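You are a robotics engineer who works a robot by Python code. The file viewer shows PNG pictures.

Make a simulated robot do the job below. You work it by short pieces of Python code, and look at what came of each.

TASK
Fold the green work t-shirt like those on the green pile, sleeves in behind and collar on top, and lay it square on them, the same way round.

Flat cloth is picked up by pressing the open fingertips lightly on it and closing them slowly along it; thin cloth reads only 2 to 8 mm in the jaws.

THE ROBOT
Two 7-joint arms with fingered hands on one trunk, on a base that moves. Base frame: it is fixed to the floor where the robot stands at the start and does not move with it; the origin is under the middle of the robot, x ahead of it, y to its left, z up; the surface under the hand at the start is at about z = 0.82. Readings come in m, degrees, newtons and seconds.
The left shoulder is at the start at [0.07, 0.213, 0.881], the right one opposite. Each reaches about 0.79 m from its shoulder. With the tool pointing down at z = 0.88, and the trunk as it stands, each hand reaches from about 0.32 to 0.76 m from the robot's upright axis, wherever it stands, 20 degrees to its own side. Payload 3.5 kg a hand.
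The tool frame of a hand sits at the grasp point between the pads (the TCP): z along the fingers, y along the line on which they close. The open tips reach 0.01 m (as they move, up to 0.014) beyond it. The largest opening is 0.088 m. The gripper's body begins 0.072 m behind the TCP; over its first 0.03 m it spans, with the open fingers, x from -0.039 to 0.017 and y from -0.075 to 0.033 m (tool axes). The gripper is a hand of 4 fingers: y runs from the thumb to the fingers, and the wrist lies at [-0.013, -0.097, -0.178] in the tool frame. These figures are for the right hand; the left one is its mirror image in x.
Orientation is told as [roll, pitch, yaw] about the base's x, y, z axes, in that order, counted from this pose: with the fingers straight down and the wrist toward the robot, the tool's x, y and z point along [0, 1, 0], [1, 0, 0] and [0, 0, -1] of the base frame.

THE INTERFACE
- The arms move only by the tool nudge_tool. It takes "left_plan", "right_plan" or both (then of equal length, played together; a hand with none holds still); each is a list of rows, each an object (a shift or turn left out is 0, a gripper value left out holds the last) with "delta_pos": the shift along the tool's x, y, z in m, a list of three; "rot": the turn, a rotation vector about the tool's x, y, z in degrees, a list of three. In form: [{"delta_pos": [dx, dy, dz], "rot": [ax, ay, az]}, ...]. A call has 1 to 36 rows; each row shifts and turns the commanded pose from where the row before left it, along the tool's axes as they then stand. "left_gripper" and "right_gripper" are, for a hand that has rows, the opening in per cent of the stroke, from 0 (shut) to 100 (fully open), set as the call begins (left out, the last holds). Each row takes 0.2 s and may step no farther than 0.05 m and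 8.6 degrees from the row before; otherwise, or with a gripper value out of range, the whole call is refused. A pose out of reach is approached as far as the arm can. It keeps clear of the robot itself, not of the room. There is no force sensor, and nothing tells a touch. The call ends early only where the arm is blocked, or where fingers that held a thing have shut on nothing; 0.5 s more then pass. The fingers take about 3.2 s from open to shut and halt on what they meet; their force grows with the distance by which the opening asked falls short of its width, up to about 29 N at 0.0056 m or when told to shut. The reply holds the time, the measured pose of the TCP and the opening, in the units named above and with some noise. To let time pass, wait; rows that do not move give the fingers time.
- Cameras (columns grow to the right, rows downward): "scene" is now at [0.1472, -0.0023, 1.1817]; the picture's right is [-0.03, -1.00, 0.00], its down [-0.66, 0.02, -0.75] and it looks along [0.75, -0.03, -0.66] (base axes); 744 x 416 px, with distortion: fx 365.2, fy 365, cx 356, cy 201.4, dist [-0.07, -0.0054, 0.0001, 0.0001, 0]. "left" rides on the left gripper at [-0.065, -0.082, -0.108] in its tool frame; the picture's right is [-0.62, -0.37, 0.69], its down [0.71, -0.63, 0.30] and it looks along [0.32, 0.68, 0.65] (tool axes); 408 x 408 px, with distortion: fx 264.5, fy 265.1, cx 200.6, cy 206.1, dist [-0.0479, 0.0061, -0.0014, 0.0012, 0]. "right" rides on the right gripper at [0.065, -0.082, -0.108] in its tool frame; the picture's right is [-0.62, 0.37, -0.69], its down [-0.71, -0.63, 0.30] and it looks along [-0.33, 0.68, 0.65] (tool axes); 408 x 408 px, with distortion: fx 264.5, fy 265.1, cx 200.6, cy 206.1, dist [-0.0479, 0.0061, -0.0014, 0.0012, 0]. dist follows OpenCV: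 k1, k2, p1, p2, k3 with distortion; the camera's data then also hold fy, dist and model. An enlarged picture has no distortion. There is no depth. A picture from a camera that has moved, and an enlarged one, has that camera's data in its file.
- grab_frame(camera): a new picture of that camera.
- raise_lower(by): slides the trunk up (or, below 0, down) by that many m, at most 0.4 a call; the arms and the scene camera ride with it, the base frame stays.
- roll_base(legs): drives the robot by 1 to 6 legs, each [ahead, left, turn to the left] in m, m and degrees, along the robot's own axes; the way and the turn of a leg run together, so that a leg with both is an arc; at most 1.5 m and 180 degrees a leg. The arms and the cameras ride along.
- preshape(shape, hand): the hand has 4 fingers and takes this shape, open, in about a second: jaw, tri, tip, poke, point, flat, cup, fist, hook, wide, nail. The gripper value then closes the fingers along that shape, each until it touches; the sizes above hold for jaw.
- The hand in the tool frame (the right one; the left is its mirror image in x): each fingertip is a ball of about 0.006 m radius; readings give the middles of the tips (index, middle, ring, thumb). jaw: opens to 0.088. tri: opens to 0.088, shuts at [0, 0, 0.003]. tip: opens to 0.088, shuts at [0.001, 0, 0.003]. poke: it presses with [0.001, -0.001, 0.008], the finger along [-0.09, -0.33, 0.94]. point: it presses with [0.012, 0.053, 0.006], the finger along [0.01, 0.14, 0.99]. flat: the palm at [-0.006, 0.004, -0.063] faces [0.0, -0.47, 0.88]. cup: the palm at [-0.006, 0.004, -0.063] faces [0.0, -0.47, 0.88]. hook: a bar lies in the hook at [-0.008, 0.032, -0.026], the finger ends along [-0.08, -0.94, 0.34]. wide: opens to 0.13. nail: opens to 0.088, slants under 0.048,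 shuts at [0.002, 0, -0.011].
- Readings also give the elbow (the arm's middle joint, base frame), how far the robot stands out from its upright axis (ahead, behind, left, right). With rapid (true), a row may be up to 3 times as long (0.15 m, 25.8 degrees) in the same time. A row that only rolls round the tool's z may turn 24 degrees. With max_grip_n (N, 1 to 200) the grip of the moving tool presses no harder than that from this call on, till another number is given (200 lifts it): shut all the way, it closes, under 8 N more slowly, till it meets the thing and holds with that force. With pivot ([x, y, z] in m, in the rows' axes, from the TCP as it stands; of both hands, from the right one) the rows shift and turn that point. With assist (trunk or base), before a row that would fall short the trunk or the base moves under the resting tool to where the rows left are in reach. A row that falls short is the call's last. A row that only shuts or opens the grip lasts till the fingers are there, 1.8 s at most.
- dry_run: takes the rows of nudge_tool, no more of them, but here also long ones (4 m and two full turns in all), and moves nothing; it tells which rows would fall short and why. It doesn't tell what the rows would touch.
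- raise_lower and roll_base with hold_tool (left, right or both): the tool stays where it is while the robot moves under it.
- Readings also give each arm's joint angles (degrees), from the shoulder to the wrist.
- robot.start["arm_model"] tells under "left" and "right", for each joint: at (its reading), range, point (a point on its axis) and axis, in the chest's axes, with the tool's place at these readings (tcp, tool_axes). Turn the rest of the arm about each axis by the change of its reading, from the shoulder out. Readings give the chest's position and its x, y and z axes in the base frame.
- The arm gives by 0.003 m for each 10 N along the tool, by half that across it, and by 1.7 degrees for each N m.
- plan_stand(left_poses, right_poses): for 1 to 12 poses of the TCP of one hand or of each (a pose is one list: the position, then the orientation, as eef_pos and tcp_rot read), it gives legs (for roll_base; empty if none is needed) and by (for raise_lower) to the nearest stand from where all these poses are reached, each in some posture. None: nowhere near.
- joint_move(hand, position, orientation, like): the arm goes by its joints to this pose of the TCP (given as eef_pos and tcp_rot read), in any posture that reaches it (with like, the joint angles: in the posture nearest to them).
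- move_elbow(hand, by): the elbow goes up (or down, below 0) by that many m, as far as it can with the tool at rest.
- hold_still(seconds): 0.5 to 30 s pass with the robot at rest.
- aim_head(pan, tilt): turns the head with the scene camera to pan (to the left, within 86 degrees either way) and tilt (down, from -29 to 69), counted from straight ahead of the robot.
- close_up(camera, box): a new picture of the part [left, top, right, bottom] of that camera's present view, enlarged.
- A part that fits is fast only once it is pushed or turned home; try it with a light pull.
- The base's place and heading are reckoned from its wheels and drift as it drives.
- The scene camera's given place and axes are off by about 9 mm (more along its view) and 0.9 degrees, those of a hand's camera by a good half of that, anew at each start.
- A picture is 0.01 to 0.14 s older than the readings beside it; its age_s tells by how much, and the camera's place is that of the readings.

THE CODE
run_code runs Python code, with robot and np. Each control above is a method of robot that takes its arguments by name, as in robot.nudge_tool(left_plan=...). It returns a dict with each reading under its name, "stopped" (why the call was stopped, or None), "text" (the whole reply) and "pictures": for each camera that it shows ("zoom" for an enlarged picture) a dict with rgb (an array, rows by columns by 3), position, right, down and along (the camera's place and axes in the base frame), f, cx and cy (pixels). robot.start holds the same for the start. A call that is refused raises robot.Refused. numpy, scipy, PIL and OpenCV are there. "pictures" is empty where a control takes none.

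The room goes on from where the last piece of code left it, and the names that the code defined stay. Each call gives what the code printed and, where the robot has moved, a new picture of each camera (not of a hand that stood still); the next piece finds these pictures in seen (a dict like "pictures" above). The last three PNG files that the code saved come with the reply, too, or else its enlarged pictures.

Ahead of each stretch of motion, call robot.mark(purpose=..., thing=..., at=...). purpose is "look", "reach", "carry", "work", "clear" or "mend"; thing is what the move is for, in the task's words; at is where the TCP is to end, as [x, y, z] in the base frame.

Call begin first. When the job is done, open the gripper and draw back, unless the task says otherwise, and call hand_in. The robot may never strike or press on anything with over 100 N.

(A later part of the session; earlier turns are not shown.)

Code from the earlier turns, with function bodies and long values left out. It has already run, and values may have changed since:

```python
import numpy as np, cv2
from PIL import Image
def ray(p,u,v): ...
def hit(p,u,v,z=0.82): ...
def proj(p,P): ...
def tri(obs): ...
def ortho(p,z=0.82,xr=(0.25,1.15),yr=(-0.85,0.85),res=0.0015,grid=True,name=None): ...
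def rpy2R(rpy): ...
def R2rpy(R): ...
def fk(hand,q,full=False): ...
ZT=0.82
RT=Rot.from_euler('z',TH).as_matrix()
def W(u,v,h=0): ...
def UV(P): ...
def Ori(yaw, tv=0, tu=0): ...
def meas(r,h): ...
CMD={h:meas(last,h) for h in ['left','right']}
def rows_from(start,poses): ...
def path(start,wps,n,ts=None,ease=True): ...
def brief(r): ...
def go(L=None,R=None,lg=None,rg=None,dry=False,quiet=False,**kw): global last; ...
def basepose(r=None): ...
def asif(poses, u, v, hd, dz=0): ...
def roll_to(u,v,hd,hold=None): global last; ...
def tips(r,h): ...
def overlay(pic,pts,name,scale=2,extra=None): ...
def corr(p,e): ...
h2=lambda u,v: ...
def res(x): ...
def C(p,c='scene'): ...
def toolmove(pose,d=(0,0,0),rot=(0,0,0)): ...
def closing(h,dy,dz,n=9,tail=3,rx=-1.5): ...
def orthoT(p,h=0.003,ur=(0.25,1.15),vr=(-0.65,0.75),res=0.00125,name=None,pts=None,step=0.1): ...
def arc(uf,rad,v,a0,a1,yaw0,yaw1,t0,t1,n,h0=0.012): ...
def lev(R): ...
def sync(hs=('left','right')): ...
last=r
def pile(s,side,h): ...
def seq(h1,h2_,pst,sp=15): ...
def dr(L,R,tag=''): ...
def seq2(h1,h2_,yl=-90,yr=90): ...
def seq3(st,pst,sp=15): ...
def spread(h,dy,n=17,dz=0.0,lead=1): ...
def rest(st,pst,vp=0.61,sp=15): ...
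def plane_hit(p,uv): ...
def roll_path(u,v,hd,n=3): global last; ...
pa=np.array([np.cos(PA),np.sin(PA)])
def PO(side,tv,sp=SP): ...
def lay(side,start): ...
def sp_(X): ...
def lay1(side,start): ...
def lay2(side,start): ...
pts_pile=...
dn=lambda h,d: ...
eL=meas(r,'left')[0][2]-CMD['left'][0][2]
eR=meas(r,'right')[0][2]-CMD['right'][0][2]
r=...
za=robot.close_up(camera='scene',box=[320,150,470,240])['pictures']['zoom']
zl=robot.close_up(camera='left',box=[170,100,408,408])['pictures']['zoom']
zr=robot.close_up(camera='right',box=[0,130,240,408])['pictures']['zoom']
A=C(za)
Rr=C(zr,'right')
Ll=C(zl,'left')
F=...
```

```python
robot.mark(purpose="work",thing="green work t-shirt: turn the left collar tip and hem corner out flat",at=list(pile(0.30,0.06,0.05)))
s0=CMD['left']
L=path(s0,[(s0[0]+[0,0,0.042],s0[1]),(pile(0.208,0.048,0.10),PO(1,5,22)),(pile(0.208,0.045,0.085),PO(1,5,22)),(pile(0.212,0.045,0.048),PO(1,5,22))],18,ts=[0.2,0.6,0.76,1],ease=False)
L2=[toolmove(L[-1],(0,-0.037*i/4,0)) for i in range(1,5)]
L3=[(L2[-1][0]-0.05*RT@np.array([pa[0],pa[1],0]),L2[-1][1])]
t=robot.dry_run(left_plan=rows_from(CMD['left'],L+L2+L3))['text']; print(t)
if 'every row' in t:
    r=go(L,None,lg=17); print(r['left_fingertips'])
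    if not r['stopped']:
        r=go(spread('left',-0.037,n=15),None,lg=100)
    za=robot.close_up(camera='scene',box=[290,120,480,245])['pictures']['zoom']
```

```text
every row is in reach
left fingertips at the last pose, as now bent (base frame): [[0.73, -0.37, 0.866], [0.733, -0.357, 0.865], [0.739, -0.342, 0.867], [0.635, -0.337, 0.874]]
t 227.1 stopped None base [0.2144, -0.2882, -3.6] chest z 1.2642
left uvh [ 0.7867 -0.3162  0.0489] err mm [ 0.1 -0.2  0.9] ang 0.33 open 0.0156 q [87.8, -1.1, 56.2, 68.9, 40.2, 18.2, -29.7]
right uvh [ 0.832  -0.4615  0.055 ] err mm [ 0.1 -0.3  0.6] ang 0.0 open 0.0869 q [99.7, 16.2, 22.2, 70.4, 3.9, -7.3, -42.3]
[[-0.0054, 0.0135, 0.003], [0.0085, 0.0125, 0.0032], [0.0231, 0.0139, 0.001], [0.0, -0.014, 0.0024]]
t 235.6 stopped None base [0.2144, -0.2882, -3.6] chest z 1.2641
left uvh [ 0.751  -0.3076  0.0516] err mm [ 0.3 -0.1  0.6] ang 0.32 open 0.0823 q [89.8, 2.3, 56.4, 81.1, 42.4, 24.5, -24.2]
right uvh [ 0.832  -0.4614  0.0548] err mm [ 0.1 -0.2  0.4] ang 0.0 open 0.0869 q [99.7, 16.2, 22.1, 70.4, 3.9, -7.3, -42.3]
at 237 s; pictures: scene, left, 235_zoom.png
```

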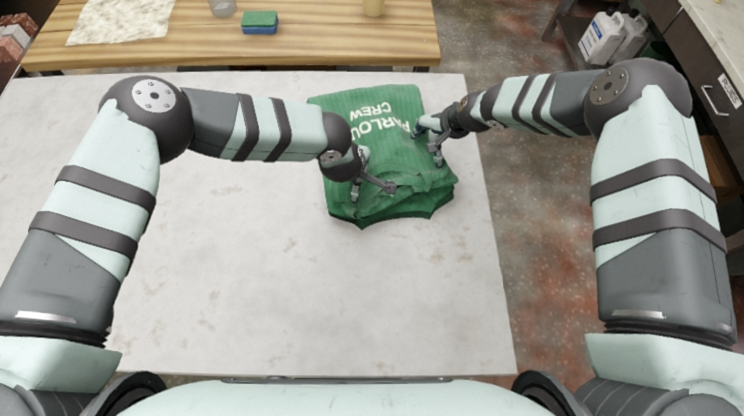

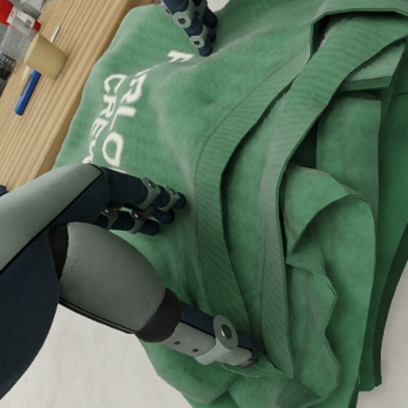

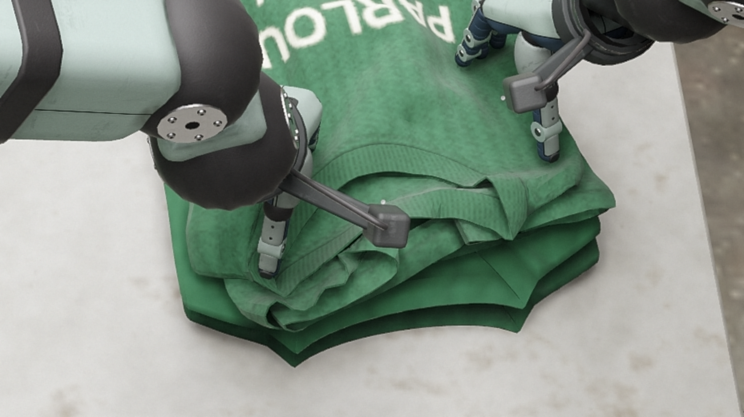

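```python
robot.mark(purpose="look",thing="green work t-shirt on the green pile, from above and from the side",at=list(W(0.85,-0.02,0.07)))
sl,sr=CMD['left'],CMD['right']
L=path(sl,[(sl[0]+[0,0,0.055],sl[1]),(W(0.82,-0.14,0.12),Ori(-32,3)),(W(0.85,-0.02,0.07),Ori(-45,0))],15,ts=[0.25,0.65,1])
R=path(sr,[(sr[0]+[0,0,0.055],sr[1]),(W(0.84,-0.60,0.13),Ori(35,0))],15,ts=[0.25,1])
if dr(L,R):
    r=go(L,R); print(r['right_elbow'],r['stands out'])
    zq=robot.close_up(camera='scene',box=[260,60,500,240])['pictures']['zoom']
    Image.fromarray(zq['rgb']).save('z.png')
    orthoT(C(zq),h=0.05,name='o.png',ur=(0.6,1.1),vr=(-0.6,-0.1),res=0.0007,step=0.05,pts=pts_pile())
```

```text
['every row is in reach']
Traceback (most recent call last):
  File "code76", line 6, in <module>
    r=go(L,R); print(r['right_elbow'],r['stands out'])
  File "code9", line 41, in go
    r=robot.nudge_tool(**a,**kw); last=r
Refused: row 8 steps farther than a row can; nothing moved
at 237 s; pictures: scene
```

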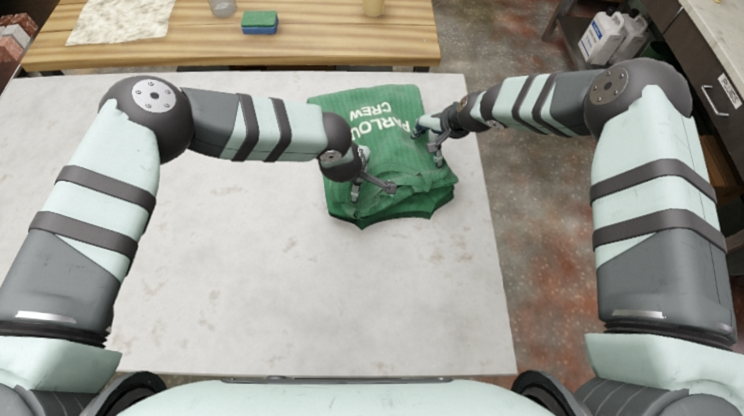

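```python
L=path(sl,[(sl[0]+[0,0,0.055],sl[1]),(W(0.82,-0.14,0.12),Ori(-32,3)),(W(0.85,-0.02,0.07),Ori(-45,0))],19,ts=[0.22,0.66,1])
R=path(sr,[(sr[0]+[0,0,0.055],sr[1]),(W(0.84,-0.60,0.13),Ori(35,0))],19,ts=[0.22,1])
if dr(L,R):
    r=go(L,R); print(r['right_elbow'],r['stands out'])
    zq=robot.close_up(camera='scene',box=[260,60,500,240])['pictures']['zoom']
    Image.fromarray(zq['rgb']).save('z.png')
    orthoT(C(zq),h=0.05,name='o.png',ur=(0.6,1.1),vr=(-0.6,-0.1),res=0.0007,step=0.05,pts=pts_pile())
```

```text
['every row is in reach']
t 241.8 stopped None base [0.2144, -0.2882, -3.6] chest z 1.2641
left uvh [ 0.8512 -0.0204  0.0714] err mm [ 1.2 -0.4  1.4] ang 0.2 open 0.0823 q [91.7, 35.2, 42.0, 60.7, 6.9, -23.6, -84.1]
right uvh [ 0.8401 -0.5996  0.1298] err mm [ 0.2  0.4 -0.2] ang 0.0 open 0.0869 q [108.7, 33.4, 12.8, 68.0, -12.2, -22.7, -60.9]
[0.503, -0.675, 1.318] [0.68, 0.26, 0.44, 0.45]
at 242 s; pictures: scene, right, left, z.png, o.png
```

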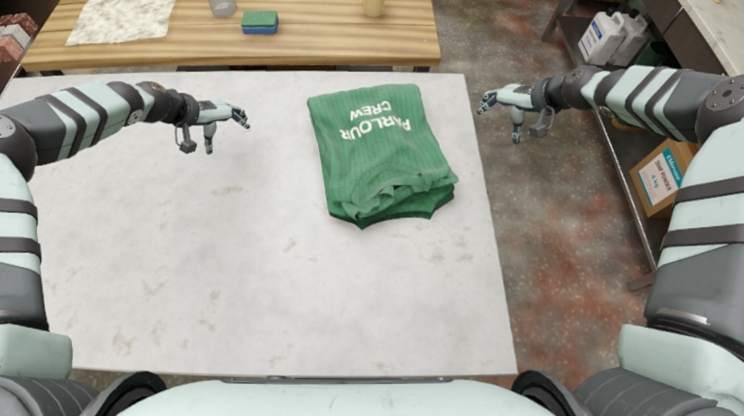

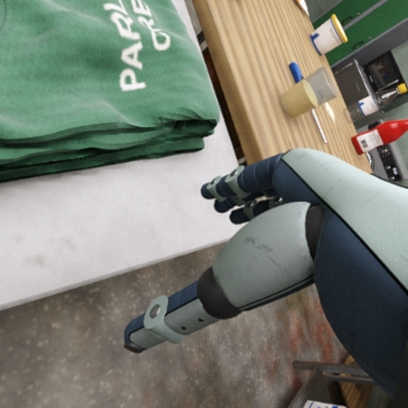

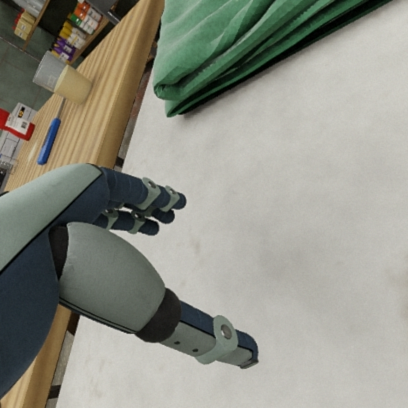

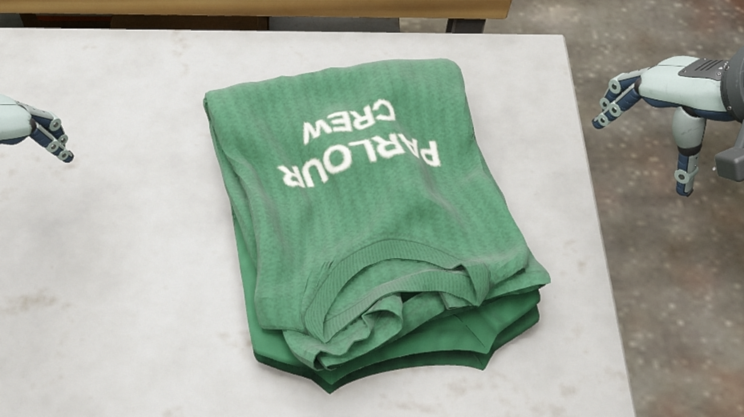

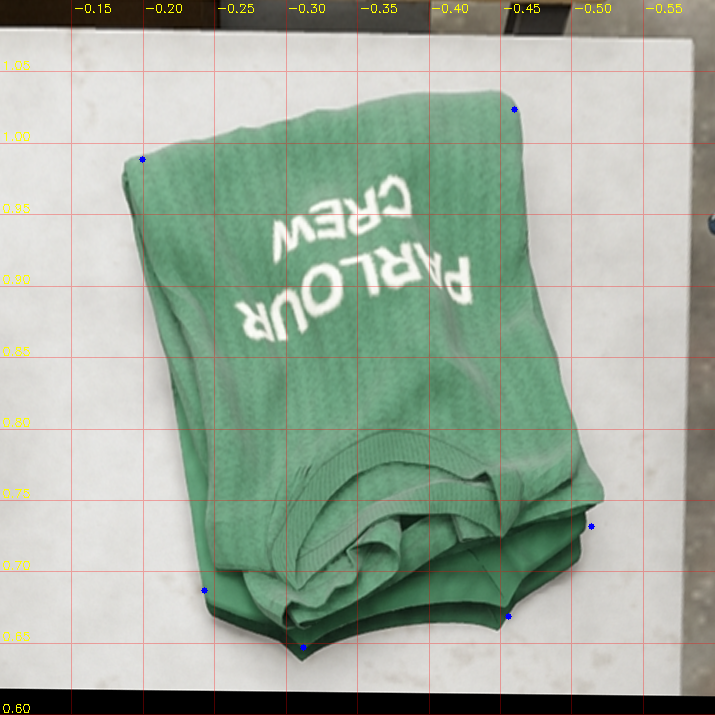

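```python
P13=dict(seen)
zr=robot.close_up(camera='right',box=[0,0,250,220])['pictures']['zoom']
zl=robot.close_up(camera='left',box=[130,0,400,150])['pictures']['zoom']
za=robot.close_up(camera='scene',box=[320,150,470,240])['pictures']['zoom']
```

```text
at 242 s; pictures: 244_zoom.png, 245_zoom.png, 246_zoom.png
```

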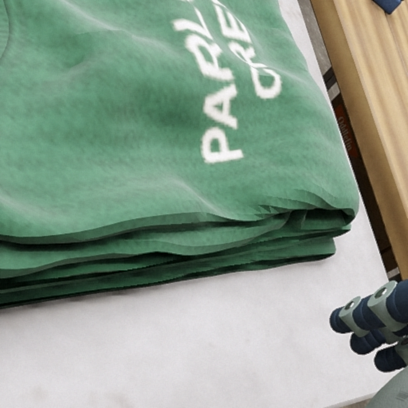

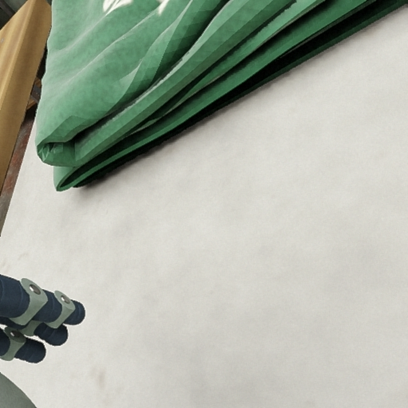

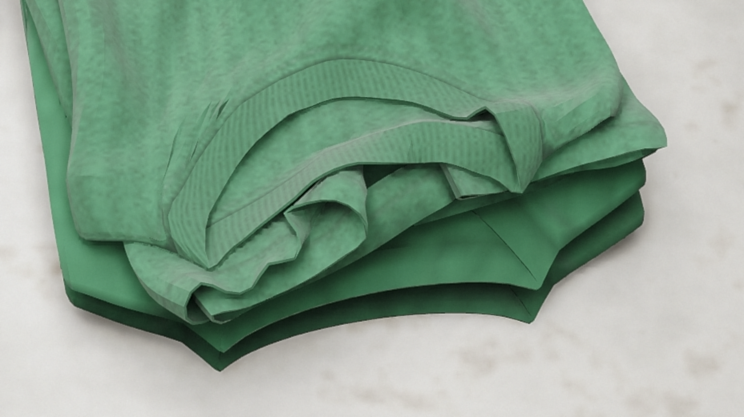

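```python
robot.mark(purpose="work",thing="green work t-shirt: draw the collar end square with the pile and smooth it",at=list(pile(0.25,0,0.05)))
sl,sr=CMD['left'],CMD['right']
cL=(0.228,0.082); cR=(0.205,-0.080)
L=path(sl,[(W(0.81,-0.17,0.115),Ori(-22,3)),(pile(*cL,0.10),PO(1,5,17)),(pile(*cL,0.049),PO(1,5,17))],21,ts=[0.42,0.75,1])
R=path(sr,[(W(0.83,-0.50,0.125),Ori(26,3)),(pile(*cR,0.10),PO(-1,5,8)),(pile(*cR,0.052),PO(-1,5,8))],21,ts=[0.42,0.75,1])
L2=path(L[-1],[(pile(cL[0]+0.014,cL[1]+0.002,0.048),PO(1,5,17))],5)
R2=path(R[-1],[(pile(cR[0]+0.020,cR[1],0.051),PO(-1,5,8))],5)
if dr(L+L2,R+R2):
    r=go(L,R,lg=20,rg=20)
    if not r['stopped']:
        r=go(L2,R2)
    zq=robot.close_up(camera='scene',box=[260,60,500,240])['pictures']['zoom']
    Image.fromarray(zq['rgb']).save('z.png')
    orthoT(C(zq),h=0.05,name='o.png',ur=(0.6,1.1),vr=(-0.6,-0.1),res=0.0007,step=0.05,pts=pts_pile())
```

```text
['every row is in reach']
t 246.5 stopped None base [0.2144, -0.2882, -3.6] chest z 1.2639
left uvh [ 0.7662 -0.2828  0.0505] err mm [ 1.1 -1.   1.5] ang 0.32 open 0.0185 q [89.7, 4.5, 56.1, 80.1, 43.3, 24.9, -22.2]
right uvh [ 0.813  -0.4377  0.0525] err mm [0.4 0.7 0.5] ang 0.35 open 0.0168 q [102.2, 14.3, 22.9, 80.8, 7.9, 6.3, -33.7]
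t 248.9 stopped None base [0.2144, -0.2882, -3.6] chest z 1.2643
left uvh [ 0.7516 -0.2827  0.0487] err mm [ 0.6 -0.7  0.7] ang 0.31 open 0.017 q [89.1, 5.7, 57.3, 83.7, 44.8, 27.9, -20.9]
right uvh [ 0.7933 -0.4409  0.0517] err mm [0.4 0.6 0.7] ang 0.35 open 0.0119 q [103.8, 15.8, 22.1, 86.5, 7.4, 10.1, -34.0]
at 250 s; pictures: scene, right, left, z.png, o.png
```

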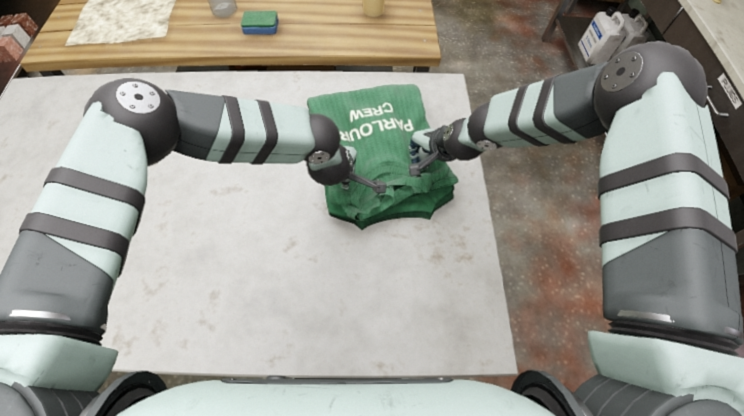

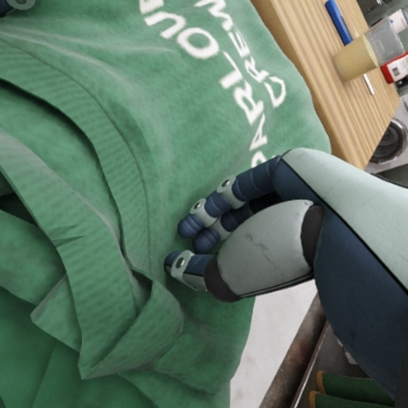

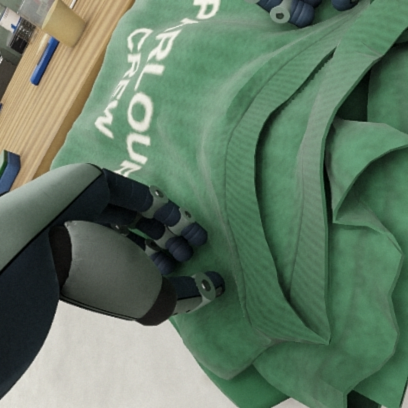

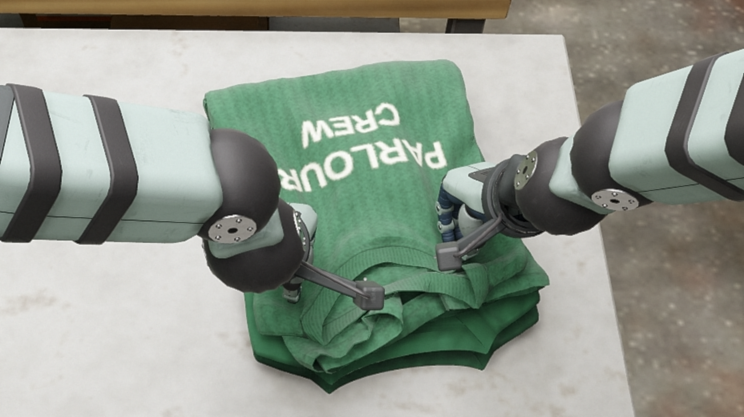

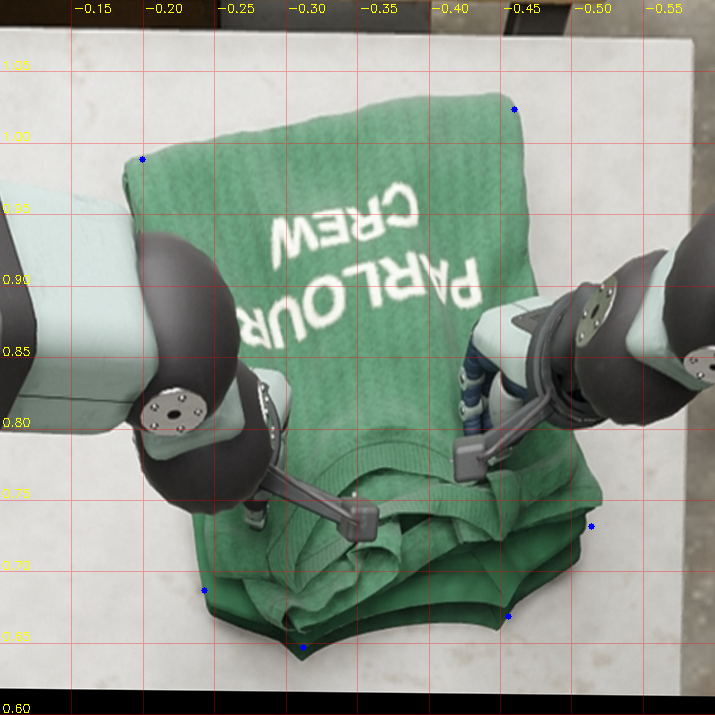

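```python
L2=path(CMD['left'],[(pile(cL[0]+0.015,cL[1]+0.002,0.0445),PO(1,5,17)),(pile(cL[0]+0.029,cL[1]+0.004,0.043),PO(1,5,17))],7,ts=[0.3,1])
R2=path(CMD['right'],[(pile(cR[0]+0.021,cR[1],0.046),PO(-1,5,8)),(pile(cR[0]+0.041,cR[1],0.044),PO(-1,5,8))],7,ts=[0.3,1])
r=go(L2,R2)
zq=robot.close_up(camera='scene',box=[260,60,500,240])['pictures']['zoom']
Image.fromarray(zq['rgb']).save('z.png')
orthoT(C(zq),h=0.05,name='o.png',ur=(0.6,1.1),vr=(-0.6,-0.1),res=0.0007,step=0.05,pts=pts_pile());
```

```text
t 254.9 stopped None base [0.2145, -0.2882, -3.6] chest z 1.2644
left uvh [ 0.7364 -0.2822  0.0435] err mm [0.5 0.1 0.5] ang 0.19 open 0.018 q [88.7, 5.9, 57.0, 86.8, 45.4, 30.4, -18.8]
right uvh [ 0.7726 -0.4444  0.0447] err mm [0.5 0.3 0.7] ang 0.35 open 0.0117 q [103.8, 17.9, 22.2, 91.2, 7.2, 14.2, -35.4]
at 256 s; pictures: scene, right, left, z.png, o.png
```

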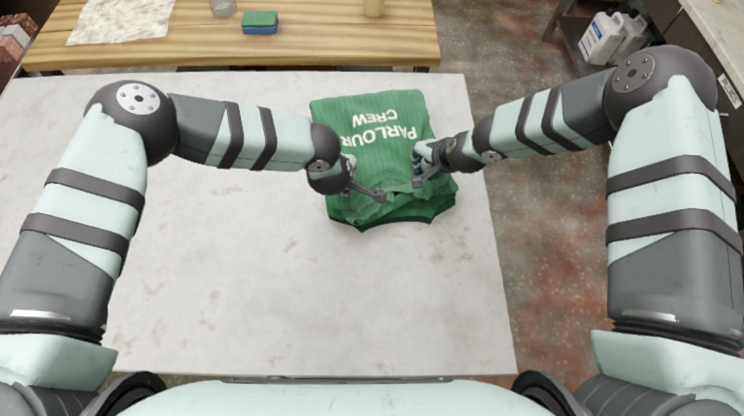

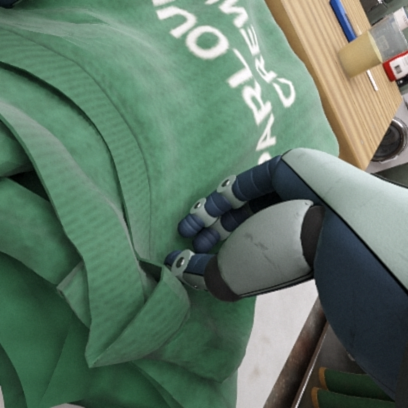

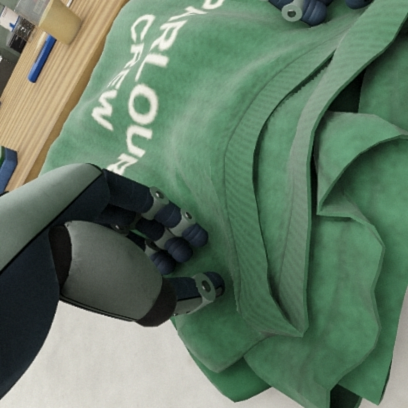

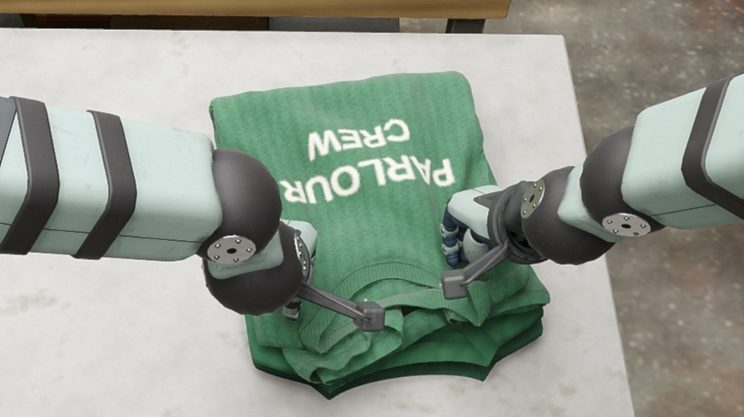

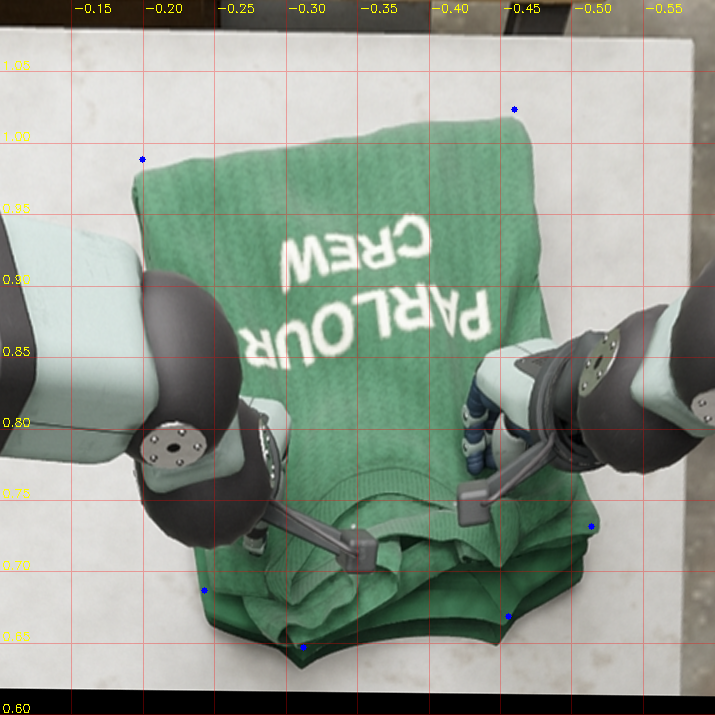

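```python
print(last['right_fingertips'])
R=spread('right',-0.032,n=13)
r=go(None,R,rg=88)
za=robot.close_up(camera='scene',box=[320,150,470,240])['pictures']['zoom']
```

```text
[[0.0044, 0.011, 0.0041], [-0.0086, 0.0114, 0.0026], [-0.0229, 0.0064, 0.0007], [-0.0006, -0.0101, 0.0017]]
t 260.0 stopped None base [0.2144, -0.2882, -3.6] chest z 1.2644
left uvh [ 0.7363 -0.2825  0.0433] err mm [ 0.4 -0.1  0.3] ang 0.19 open 0.0182 q [88.7, 5.9, 57.0, 86.7, 45.4, 30.3, -18.8]
right uvh [ 0.7415 -0.4534  0.0482] err mm [-0.   0.5  1.4] ang 0.33 open 0.0213 q [106.5, 20.7, 20.3, 99.5, 5.9, 19.4, -36.8]
at 261 s; pictures: scene, right, 256_zoom.png
```

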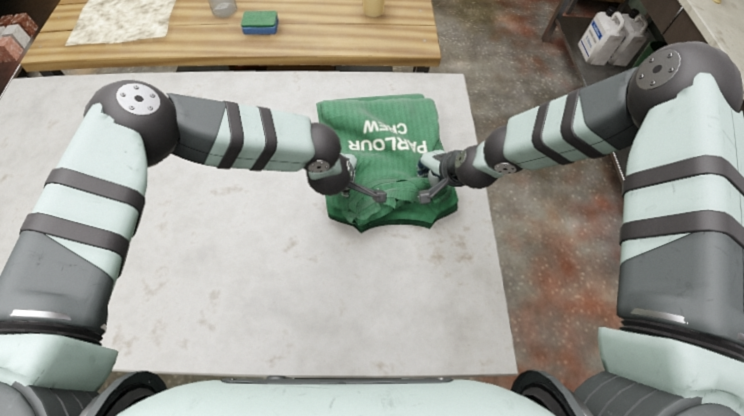

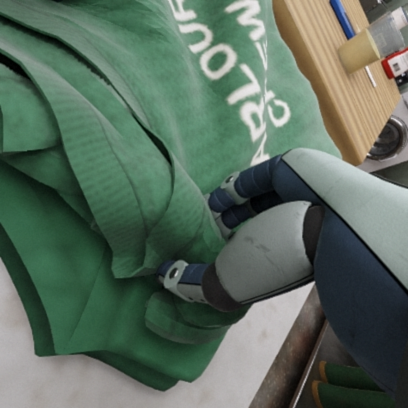

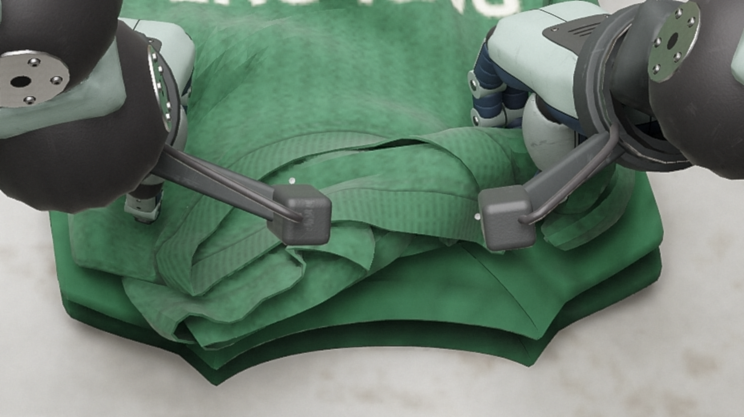

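```python
print(last['right_fingertips'],last['left_fingertips'])
print({h:[sp_(x) for x in tips(last,h)] for h in CMD})
r=robot.grab_frame(camera='right'); print({k:r.get(k) for k in ['right_opening','right_fingertips','time']})
zr=robot.close_up(camera='right',box=[80,150,300,370])['pictures']['zoom']
Image.fromarray(zr['rgb']).save('z.png')
zq=robot.close_up(camera='scene',box=[260,60,500,240])['pictures']['zoom']
orthoT(C(zq),h=0.03,name='o.png',ur=(0.6,1.1),vr=(-0.6,-0.1),res=0.0007,step=0.05,pts=pts_pile());
A=C(za)
for n,uv,h in [('pile tipL',(217,366),0.018),('pile tipR',(541,337),0.018),('pile shL',(63,300),0.025),('pile shR',(661,243),0.025),('lowL',(217,385),0.002),('lowR',(533,367),0.002)]:
    print(n,sp_(hit(A,*uv,ZT+h)))
```

```text
[[0.0044, 0.0167, 0.0037], [-0.0094, 0.0152, 0.004], [-0.0223, 0.0116, 0.0013], [0.0011, -0.0175, 0.0029]] [[-0.0042, 0.0131, 0.0027], [0.0087, 0.0148, 0.0023], [0.0238, 0.0148, -0.0004], [-0.0003, -0.0155, 0.0024]]
{'left': [array([0.2456, 0.078 , 0.0397]), array([0.2402, 0.0898, 0.0396]), array([0.2355, 0.1042, 0.0419]), array([0.2717, 0.0901, 0.0422])], 'right': [array([ 0.262 , -0.0772,  0.0432]), array([ 0.2616, -0.0911,  0.0428]), array([ 0.2631, -0.1044,  0.0456]), array([ 0.2952, -0.0853,  0.0468])]}
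{'right_opening': None, 'right_fingertips': None, 'time': None}
pile tipL [0.343  0.0693 0.018 ]
pile tipR [ 0.3531 -0.0799  0.018 ]
pile shL [0.3023 0.1337 0.025 ]
pile shR [ 0.3184 -0.1461  0.025 ]
lowL [0.3457 0.0693 0.002 ]
lowR [ 0.3608 -0.0773  0.002 ]
at 266 s; pictures: z.png, o.png
```

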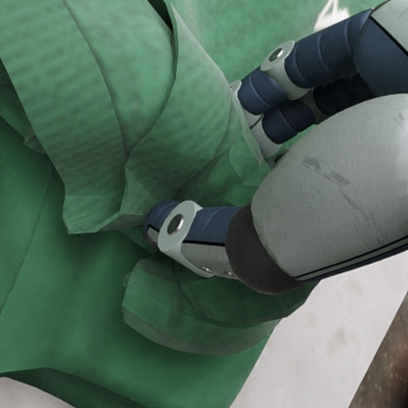

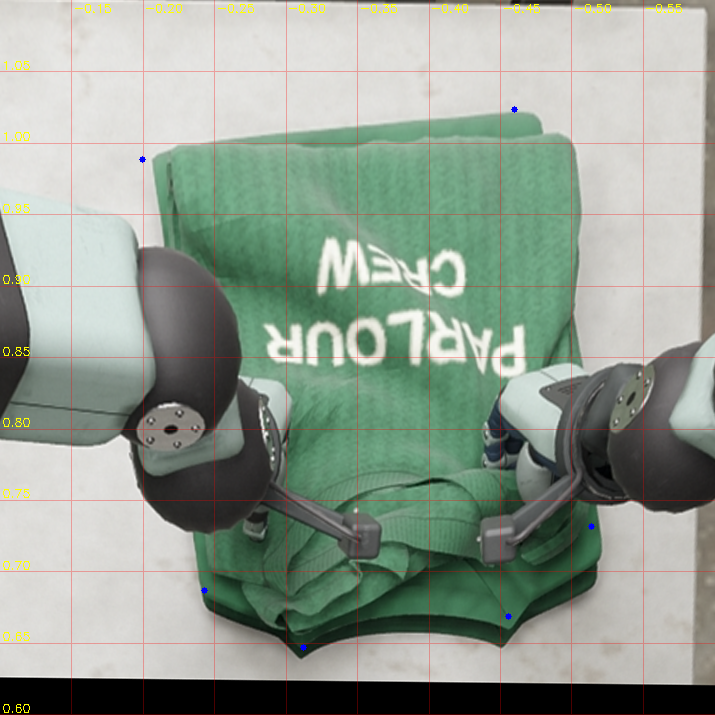

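```python
robot.mark(purpose="mend",thing="green work t-shirt: let go and see how it lies on the pile",at=list(pile(0.28,-0.085,0.10)))
sl,sr=CMD['left'],CMD['right']
L=path(sl,[(sl[0]+[0,0,0.05],sl[1])],7); R=path(sr,[(sr[0]+[0,0,0.05],sr[1])],7)
r=go(L,R,lg=35,rg=40); print(r['left_fingertips'],r['right_fingertips'])
zq=robot.close_up(camera='scene',box=[260,60,500,240])['pictures']['zoom']
```

```text
t 268.1 stopped None base [0.2144, -0.2882, -3.6] chest z 1.2645
left uvh [ 0.7366 -0.2822  0.094 ] err mm [0.7 0.1 1. ] ang 0.19 open 0.0298 q [95.3, 7.6, 60.3, 92.6, 51.6, 27.4, -14.3]
right uvh [ 0.7408 -0.4542  0.0971] err mm [-0.8 -0.2  0.3] ang 0.29 open 0.0338 q [115.4, 21.9, 20.2, 105.5, 9.3, 16.8, -34.5]
[[-0.0054, 0.0219, 0.0048], [0.0084, 0.0209, 0.0027], [0.0227, 0.0219, 0.001], [0.0, -0.0215, 0.0024]] [[0.0056, 0.0248, 0.0028], [-0.0087, 0.0239, 0.0044], [-0.023, 0.0245, -0.0003], [0.0007, -0.0236, 0.0035]]
at 268 s; pictures: scene, right, left, 262_zoom.png
```

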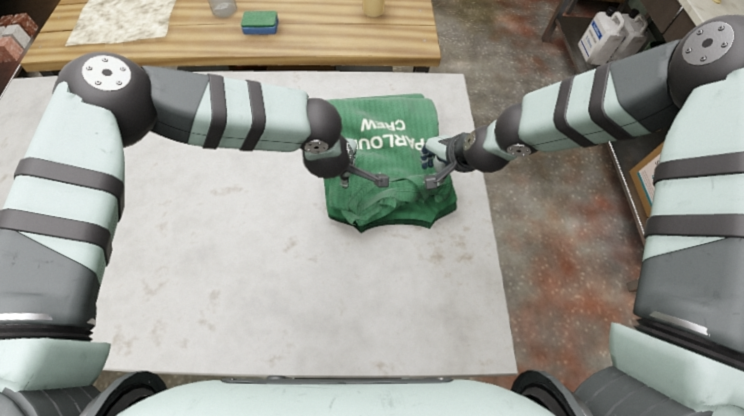

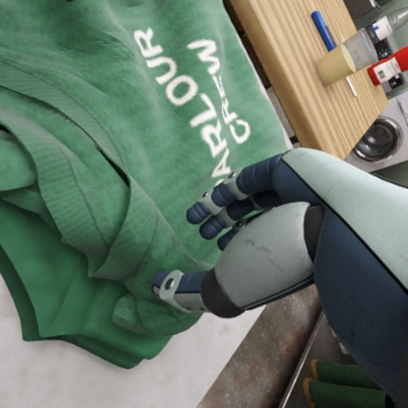

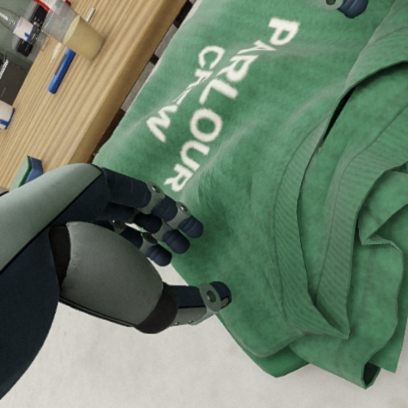

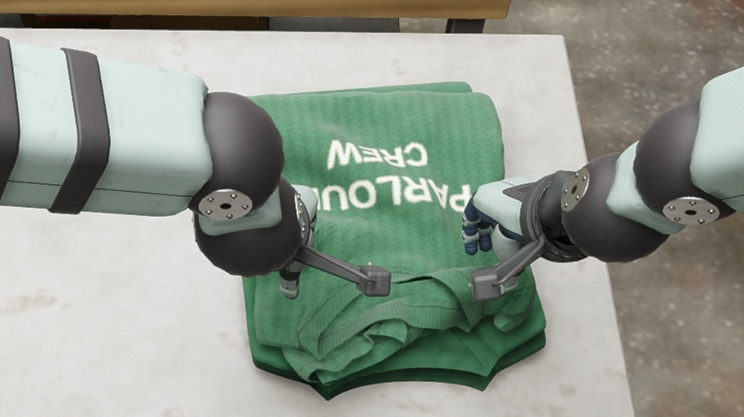

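```python
robot.mark(purpose="look",thing="green work t-shirt on the green pile",at=list(W(0.82,-0.10,0.11)))
L=path(CMD['left'],[(W(0.80,-0.10,0.11),Ori(-30,0))],10); R=path(CMD['right'],[(W(0.79,-0.60,0.12),Ori(32,0))],10)
if dr(L,R):
    r=go(L,R)
    P14=dict(seen)
    zq=robot.close_up(camera='scene',box=[280,70,500,240])['pictures']['zoom']
    za=robot.close_up(camera='scene',box=[320,150,470,240])['pictures']['zoom']
    Image.fromarray(zq['rgb']).save('z.png'); Image.fromarray(za['rgb']).save('z2.png')
    orthoT(C(zq),h=0.045,name='o.png',ur=(0.6,1.1),vr=(-0.6,-0.1),res=0.0007,step=0.05,pts=pts_pile())
```

```text
['every row is in reach']
t 270.5 stopped None base [0.2144, -0.2882, -3.6] chest z 1.2643
left uvh [ 0.8003 -0.0991  0.1111] err mm [0.3 0.9 1.1] ang 0.17 open 0.0298 q [102.5, 38.6, 45.7, 92.7, 19.2, 7.6, -66.1]
right uvh [ 0.7901 -0.6005  0.1203] err mm [ 0.1 -0.5  0.3] ang 0.14 open 0.0338 q [115.9, 38.0, 8.5, 84.7, -10.5, -11.8, -64.2]
at 271 s; pictures: scene, right, left, z.png, z2.png, o.png
```

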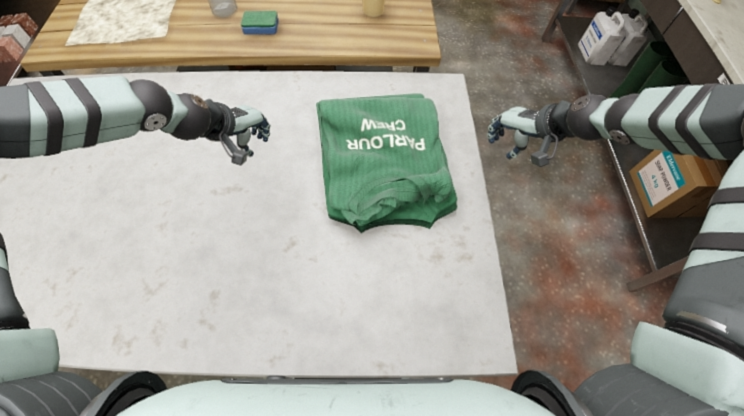

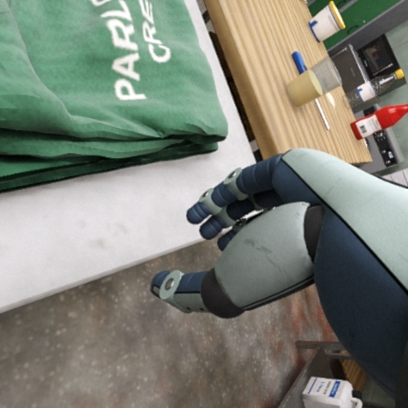

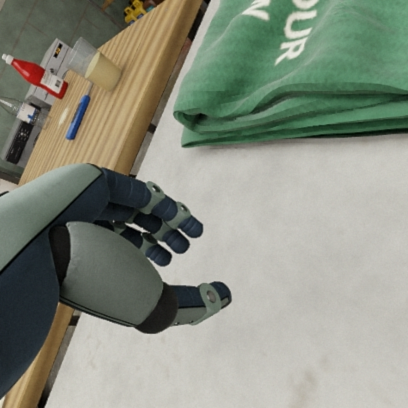

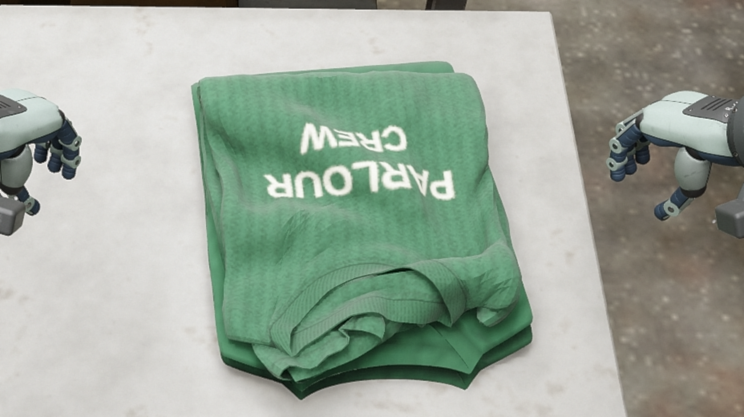

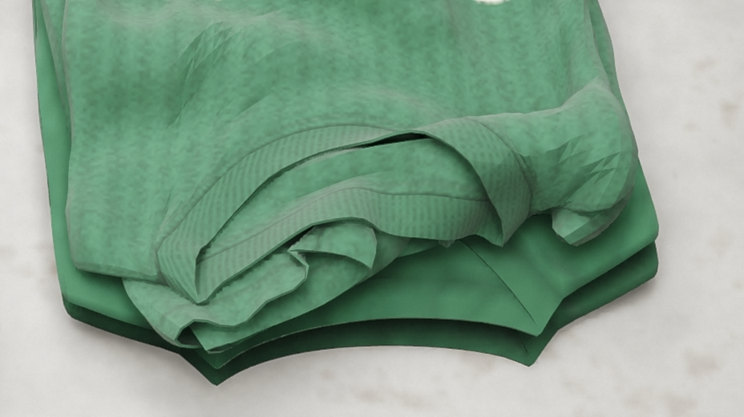

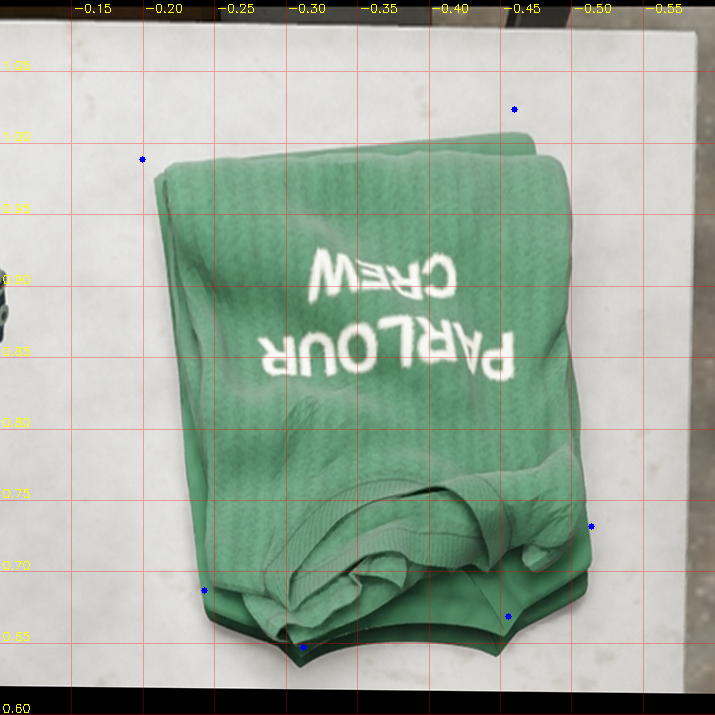

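```python
zr=robot.close_up(camera='right',box=[0,0,250,220])['pictures']['zoom']
zl=robot.close_up(camera='left',box=[160,0,408,170])['pictures']['zoom']
A=C(zq);Rr=C(P14['right'],'right');Ll=C(P14['left'],'left')
F=dict(P=[(A,453,199),(Rr,117,97)],Pb=[(A,452,174),(Rr,146,97)],Rr_=[(A,268,196),(Ll,276,64)],cornerR=[(A,472,78),(Rr,227,132)],cornerL=[(A,201,82),(Ll,174,112)],pileFR=[(A,450,66),(Rr,217,146)])
for n,o in F.items():
    X,e=tri(o); print(n,UV(X),sp_(X),np.round(e,4))
A2=C(za)
for n,uv,h in [('tipR',(502,245),0.04),('hemR',(572,243),0.035),('hump',(560,130),0.07),('shEdge',(545,212),0.04),('pile shR',(658,238),0.025),('pile tipR',(540,335),0.018)]:
    X=hit(A2,*uv,ZT+h); print(n,UV(X),sp_(X))
```

```text
P [ 0.6931 -0.4107  0.2031] [ 0.3189 -0.0343  0.2031] [0.0228 0.0228]
Pb [ 0.715  -0.4092  0.1935] [ 0.2971 -0.0362  0.1935] [0.0292 0.0292]
Rr_ [ 0.6456 -0.3017  0.2569] [0.3492 0.0807 0.2569] [0.0368 0.0368]
cornerR [ 0.8637 -0.4322  0.119 ] [ 0.1536 -0.0817  0.119 ] [0.0471 0.0471]
cornerL [ 0.9433 -0.2814  0.0533] [0.0519 0.0551 0.0533] [0.0648 0.0648]
pileFR [ 0.9288 -0.4324  0.0594] [ 0.0893 -0.0918  0.0594] [0.0496 0.0496]
tipR [ 0.7024 -0.4427  0.04  ] [ 0.3146 -0.0673  0.04  ]
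hemR [ 0.7057 -0.4763  0.035 ] [ 0.3165 -0.1011  0.035 ]
hump [ 0.7453 -0.4681  0.07  ] [ 0.2761 -0.099   0.07  ]
shEdge [ 0.7194 -0.4644  0.04  ] [ 0.3012 -0.0914  0.04  ]
pile shR [ 0.7132 -0.5199  0.025 ] [ 0.3158 -0.1453  0.025 ]
pile tipR [ 0.6671 -0.4605  0.018 ] [ 0.3522 -0.0796  0.018 ]
at 271 s; pictures: 269_zoom.png, 270_zoom.png
```

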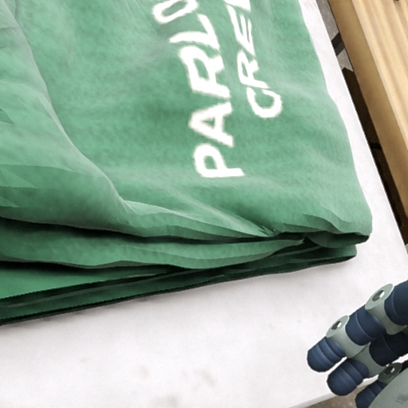

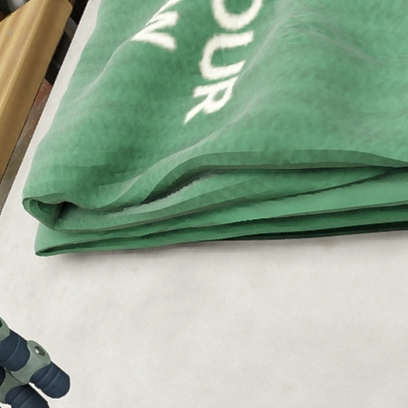

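```python
P14=dict(seen)
Rr=C(zr,'right');Ll=C(zl,'left')
F=dict(P=[(A,453,199),(Rr,198,173)],Pb=[(A,452,174),(Rr,243,173)],C_=[(A,404,132),(Rr,278,110)],Rr_=[(A,268,196),(Ll,216,113)],cornerR=[(A,472,78),(Rr,370,228)],cornerL=[(A,201,82),(Ll,24,200)],pileFR=[(A,450,66),(Rr,356,250)])
for n,o in F.items():
    X,e=tri(o); print(n,UV(X),sp_(X),np.round(e,4))
```

```text
P [ 0.8317 -0.4565  0.0505] [ 0.189  -0.1008  0.0505] [0.0011 0.0011]
Pb [ 0.8566 -0.4572  0.0581] [ 0.1645 -0.1053  0.0581] [0.0027 0.0027]
C_ [ 0.8942 -0.4132  0.0718] [ 0.1205 -0.0676  0.0718] [0.0018 0.0018]
Rr_ [ 0.8386 -0.2842  0.0462] [0.1558 0.0684 0.0462] [0.0007 0.0007]
cornerR [ 0.9706 -0.4888  0.0615] [ 0.0567 -0.1539  0.0615] [0.0016 0.0016]
cornerL [ 0.9485 -0.2212  0.0775] [0.0375 0.1138 0.0775] [0.0005 0.0005]
pileFR [ 1.0333 -0.4807  0.0059] [-0.0066 -0.1555  0.0059] [0.0038 0.0038]
at 271 s; pictures: none, as the robot has not moved
```

```python
robot.mark(purpose="mend",thing="green work t-shirt: pull the hump out and square it on the pile",at=list(W(0.96,-0.423,0.052)))
hL=(0.706,-0.462); hR=(0.932,-0.442)
L=path(CMD['left'],[(W(0.73,-0.33,0.125),Ori(-62,0)),(W(*hL,0.085),lev(Ori(-80,0))),(W(*hL,0.034),lev(Ori(-80,0)))],22,ts=[0.45,0.76,1])
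R=path(CMD['right'],[(W(0.88,-0.52,0.125),Ori(28,-2)),(W(*hR,0.10),Ori(22,-5)),(W(*hR,0.052),Ori(22,-5))],22,ts=[0.45,0.76,1])
R2=path(R[-1],[(W(hR[0]+0.03,hR[1]+0.02,0.052),Ori(22,-5))],6)
if dr(L+[L[-1]]*6,R+R2):
    r=go(L,R,lg=30,rg=32); print(r['left_fingertips'],r['right_fingertips'])
    zq=robot.close_up(camera='scene',box=[280,70,500,240])['pictures']['zoom']
```

```text
['right hand would fall short: row 26, 27, 28 (row 26: the arm is stretched; short by 0.009 m and 0.0 degrees; the last pose is in reach with the trunk moved by -0.05 m; wi']
at 271 s; pictures: scene
```

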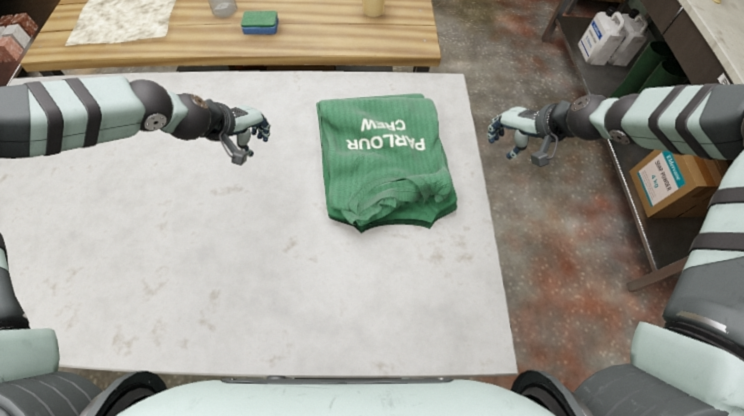

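```python
hR=(0.938,-0.442)
R=path(CMD['right'],[(W(0.88,-0.52,0.125),Ori(26,-8)),(W(*hR,0.10),Ori(18,-16)),(W(*hR,0.055),Ori(18,-16))],22,ts=[0.45,0.76,1])
R2=path(R[-1],[(W(hR[0]+0.03,hR[1]+0.02,0.055),Ori(18,-16))],6)
if dr(L+[L[-1]]*6,R+R2):
    r=go(L,R,lg=30,rg=30); print(r['left_fingertips'],r['right_fingertips'])
    zq=robot.close_up(camera='scene',box=[280,70,500,240])['pictures']['zoom']
```

```text
['every row is in reach']
t 275.4 stopped None base [0.2144, -0.2882, -3.6] chest z 1.2661
left uvh [ 0.7062 -0.4628  0.0359] err mm [ 0.1 -0.8  1.9] ang 0.2 open 0.0282 q [82.0, -14.2, 49.3, 54.5, 13.2, -12.7, -83.2]
right uvh [ 0.9374 -0.4417  0.0557] err mm [-0.6  0.3  0.7] ang 0.27 open 0.0255 q [85.9, 10.3, 26.2, 48.6, -3.3, 8.6, -42.8]
[[-0.0047, 0.0187, 0.0036], [0.0092, 0.0183, 0.0031], [0.0228, 0.0185, -0.0003], [0.0, -0.0197, 0.0023]] [[0.0055, 0.0185, 0.0032], [-0.0088, 0.0192, 0.0027], [-0.0226, 0.0194, 0.0002], [-0.0004, -0.0192, 0.0022]]
at 276 s; pictures: scene, right, left, 275_zoom.png
```

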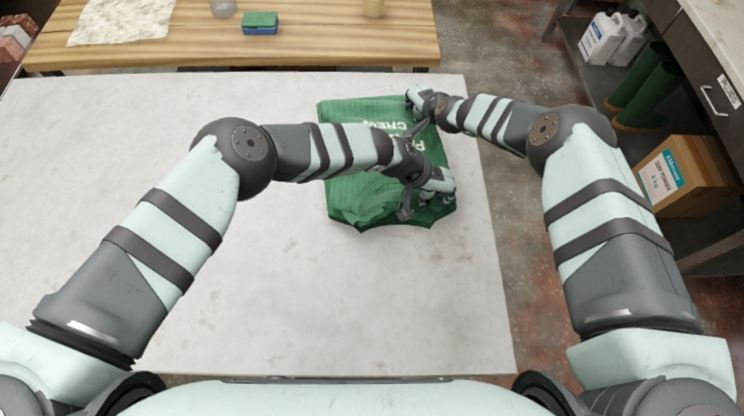

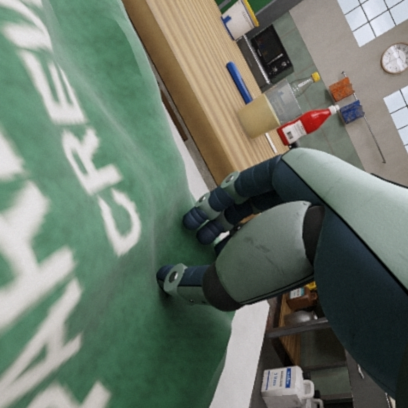

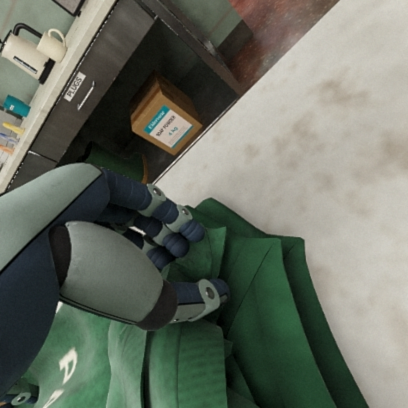

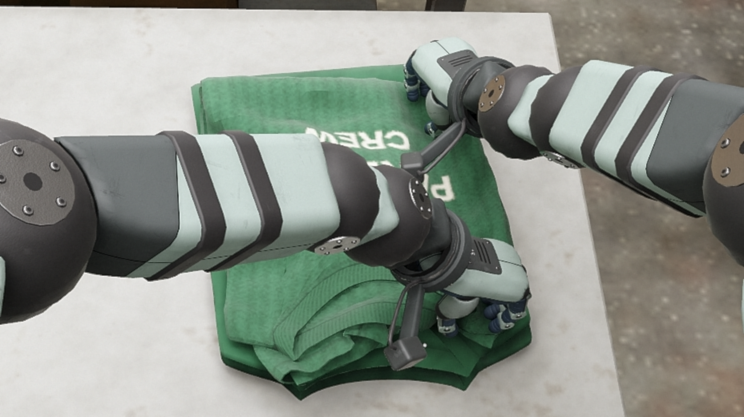

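```python
L=path(CMD['left'],[(W(*hL,0.0328),lev(Ori(-80,0))),(W(*hL,0.0328),lev(Ori(-80,0)))],10,ts=[0.2,1],ease=False)
R=path(CMD['right'],[(W(*hR,0.051),Ori(18,-16)),(W(hR[0]+0.026,hR[1]+0.016,0.051),Ori(18,-16))],10,ts=[0.2,1],ease=False)
if dr(L,R):
    r=go(L,R); print(r['left_fingertips'],r['right_fingertips'])
    zq=robot.close_up(camera='scene',box=[280,70,500,240])['pictures']['zoom']
    Image.fromarray(zq['rgb']).save('z.png')
    orthoT(C(zq),h=0.045,name='o.png',ur=(0.6,1.1),vr=(-0.6,-0.1),res=0.0007,step=0.05,pts=pts_pile())
```

```text
['every row is in reach']
t 279.0 stopped None base [0.2144, -0.2882, -3.6] chest z 1.266
left uvh [ 0.7066 -0.4632  0.035 ] err mm [ 0.5 -1.2  2.2] ang 0.32 open 0.0177 q [81.8, -14.3, 49.2, 54.2, 13.1, -12.8, -83.3]
right uvh [ 0.9649 -0.4265  0.0511] err mm [ 0.9 -0.5  0.1] ang 0.2 open 0.0253 q [75.9, 3.0, 27.3, 24.1, -1.6, -3.7, -41.0]
[[-0.0052, 0.0152, 0.0029], [0.0089, 0.0127, 0.0038], [0.024, 0.0115, 0.0003], [0.0001, -0.0164, 0.0034]] [[0.0055, 0.0185, 0.0032], [-0.0088, 0.0192, 0.0027], [-0.0226, 0.0194, 0.0002], [-0.0005, -0.021, 0.0031]]
at 280 s; pictures: scene, right, left, z.png, o.png
```

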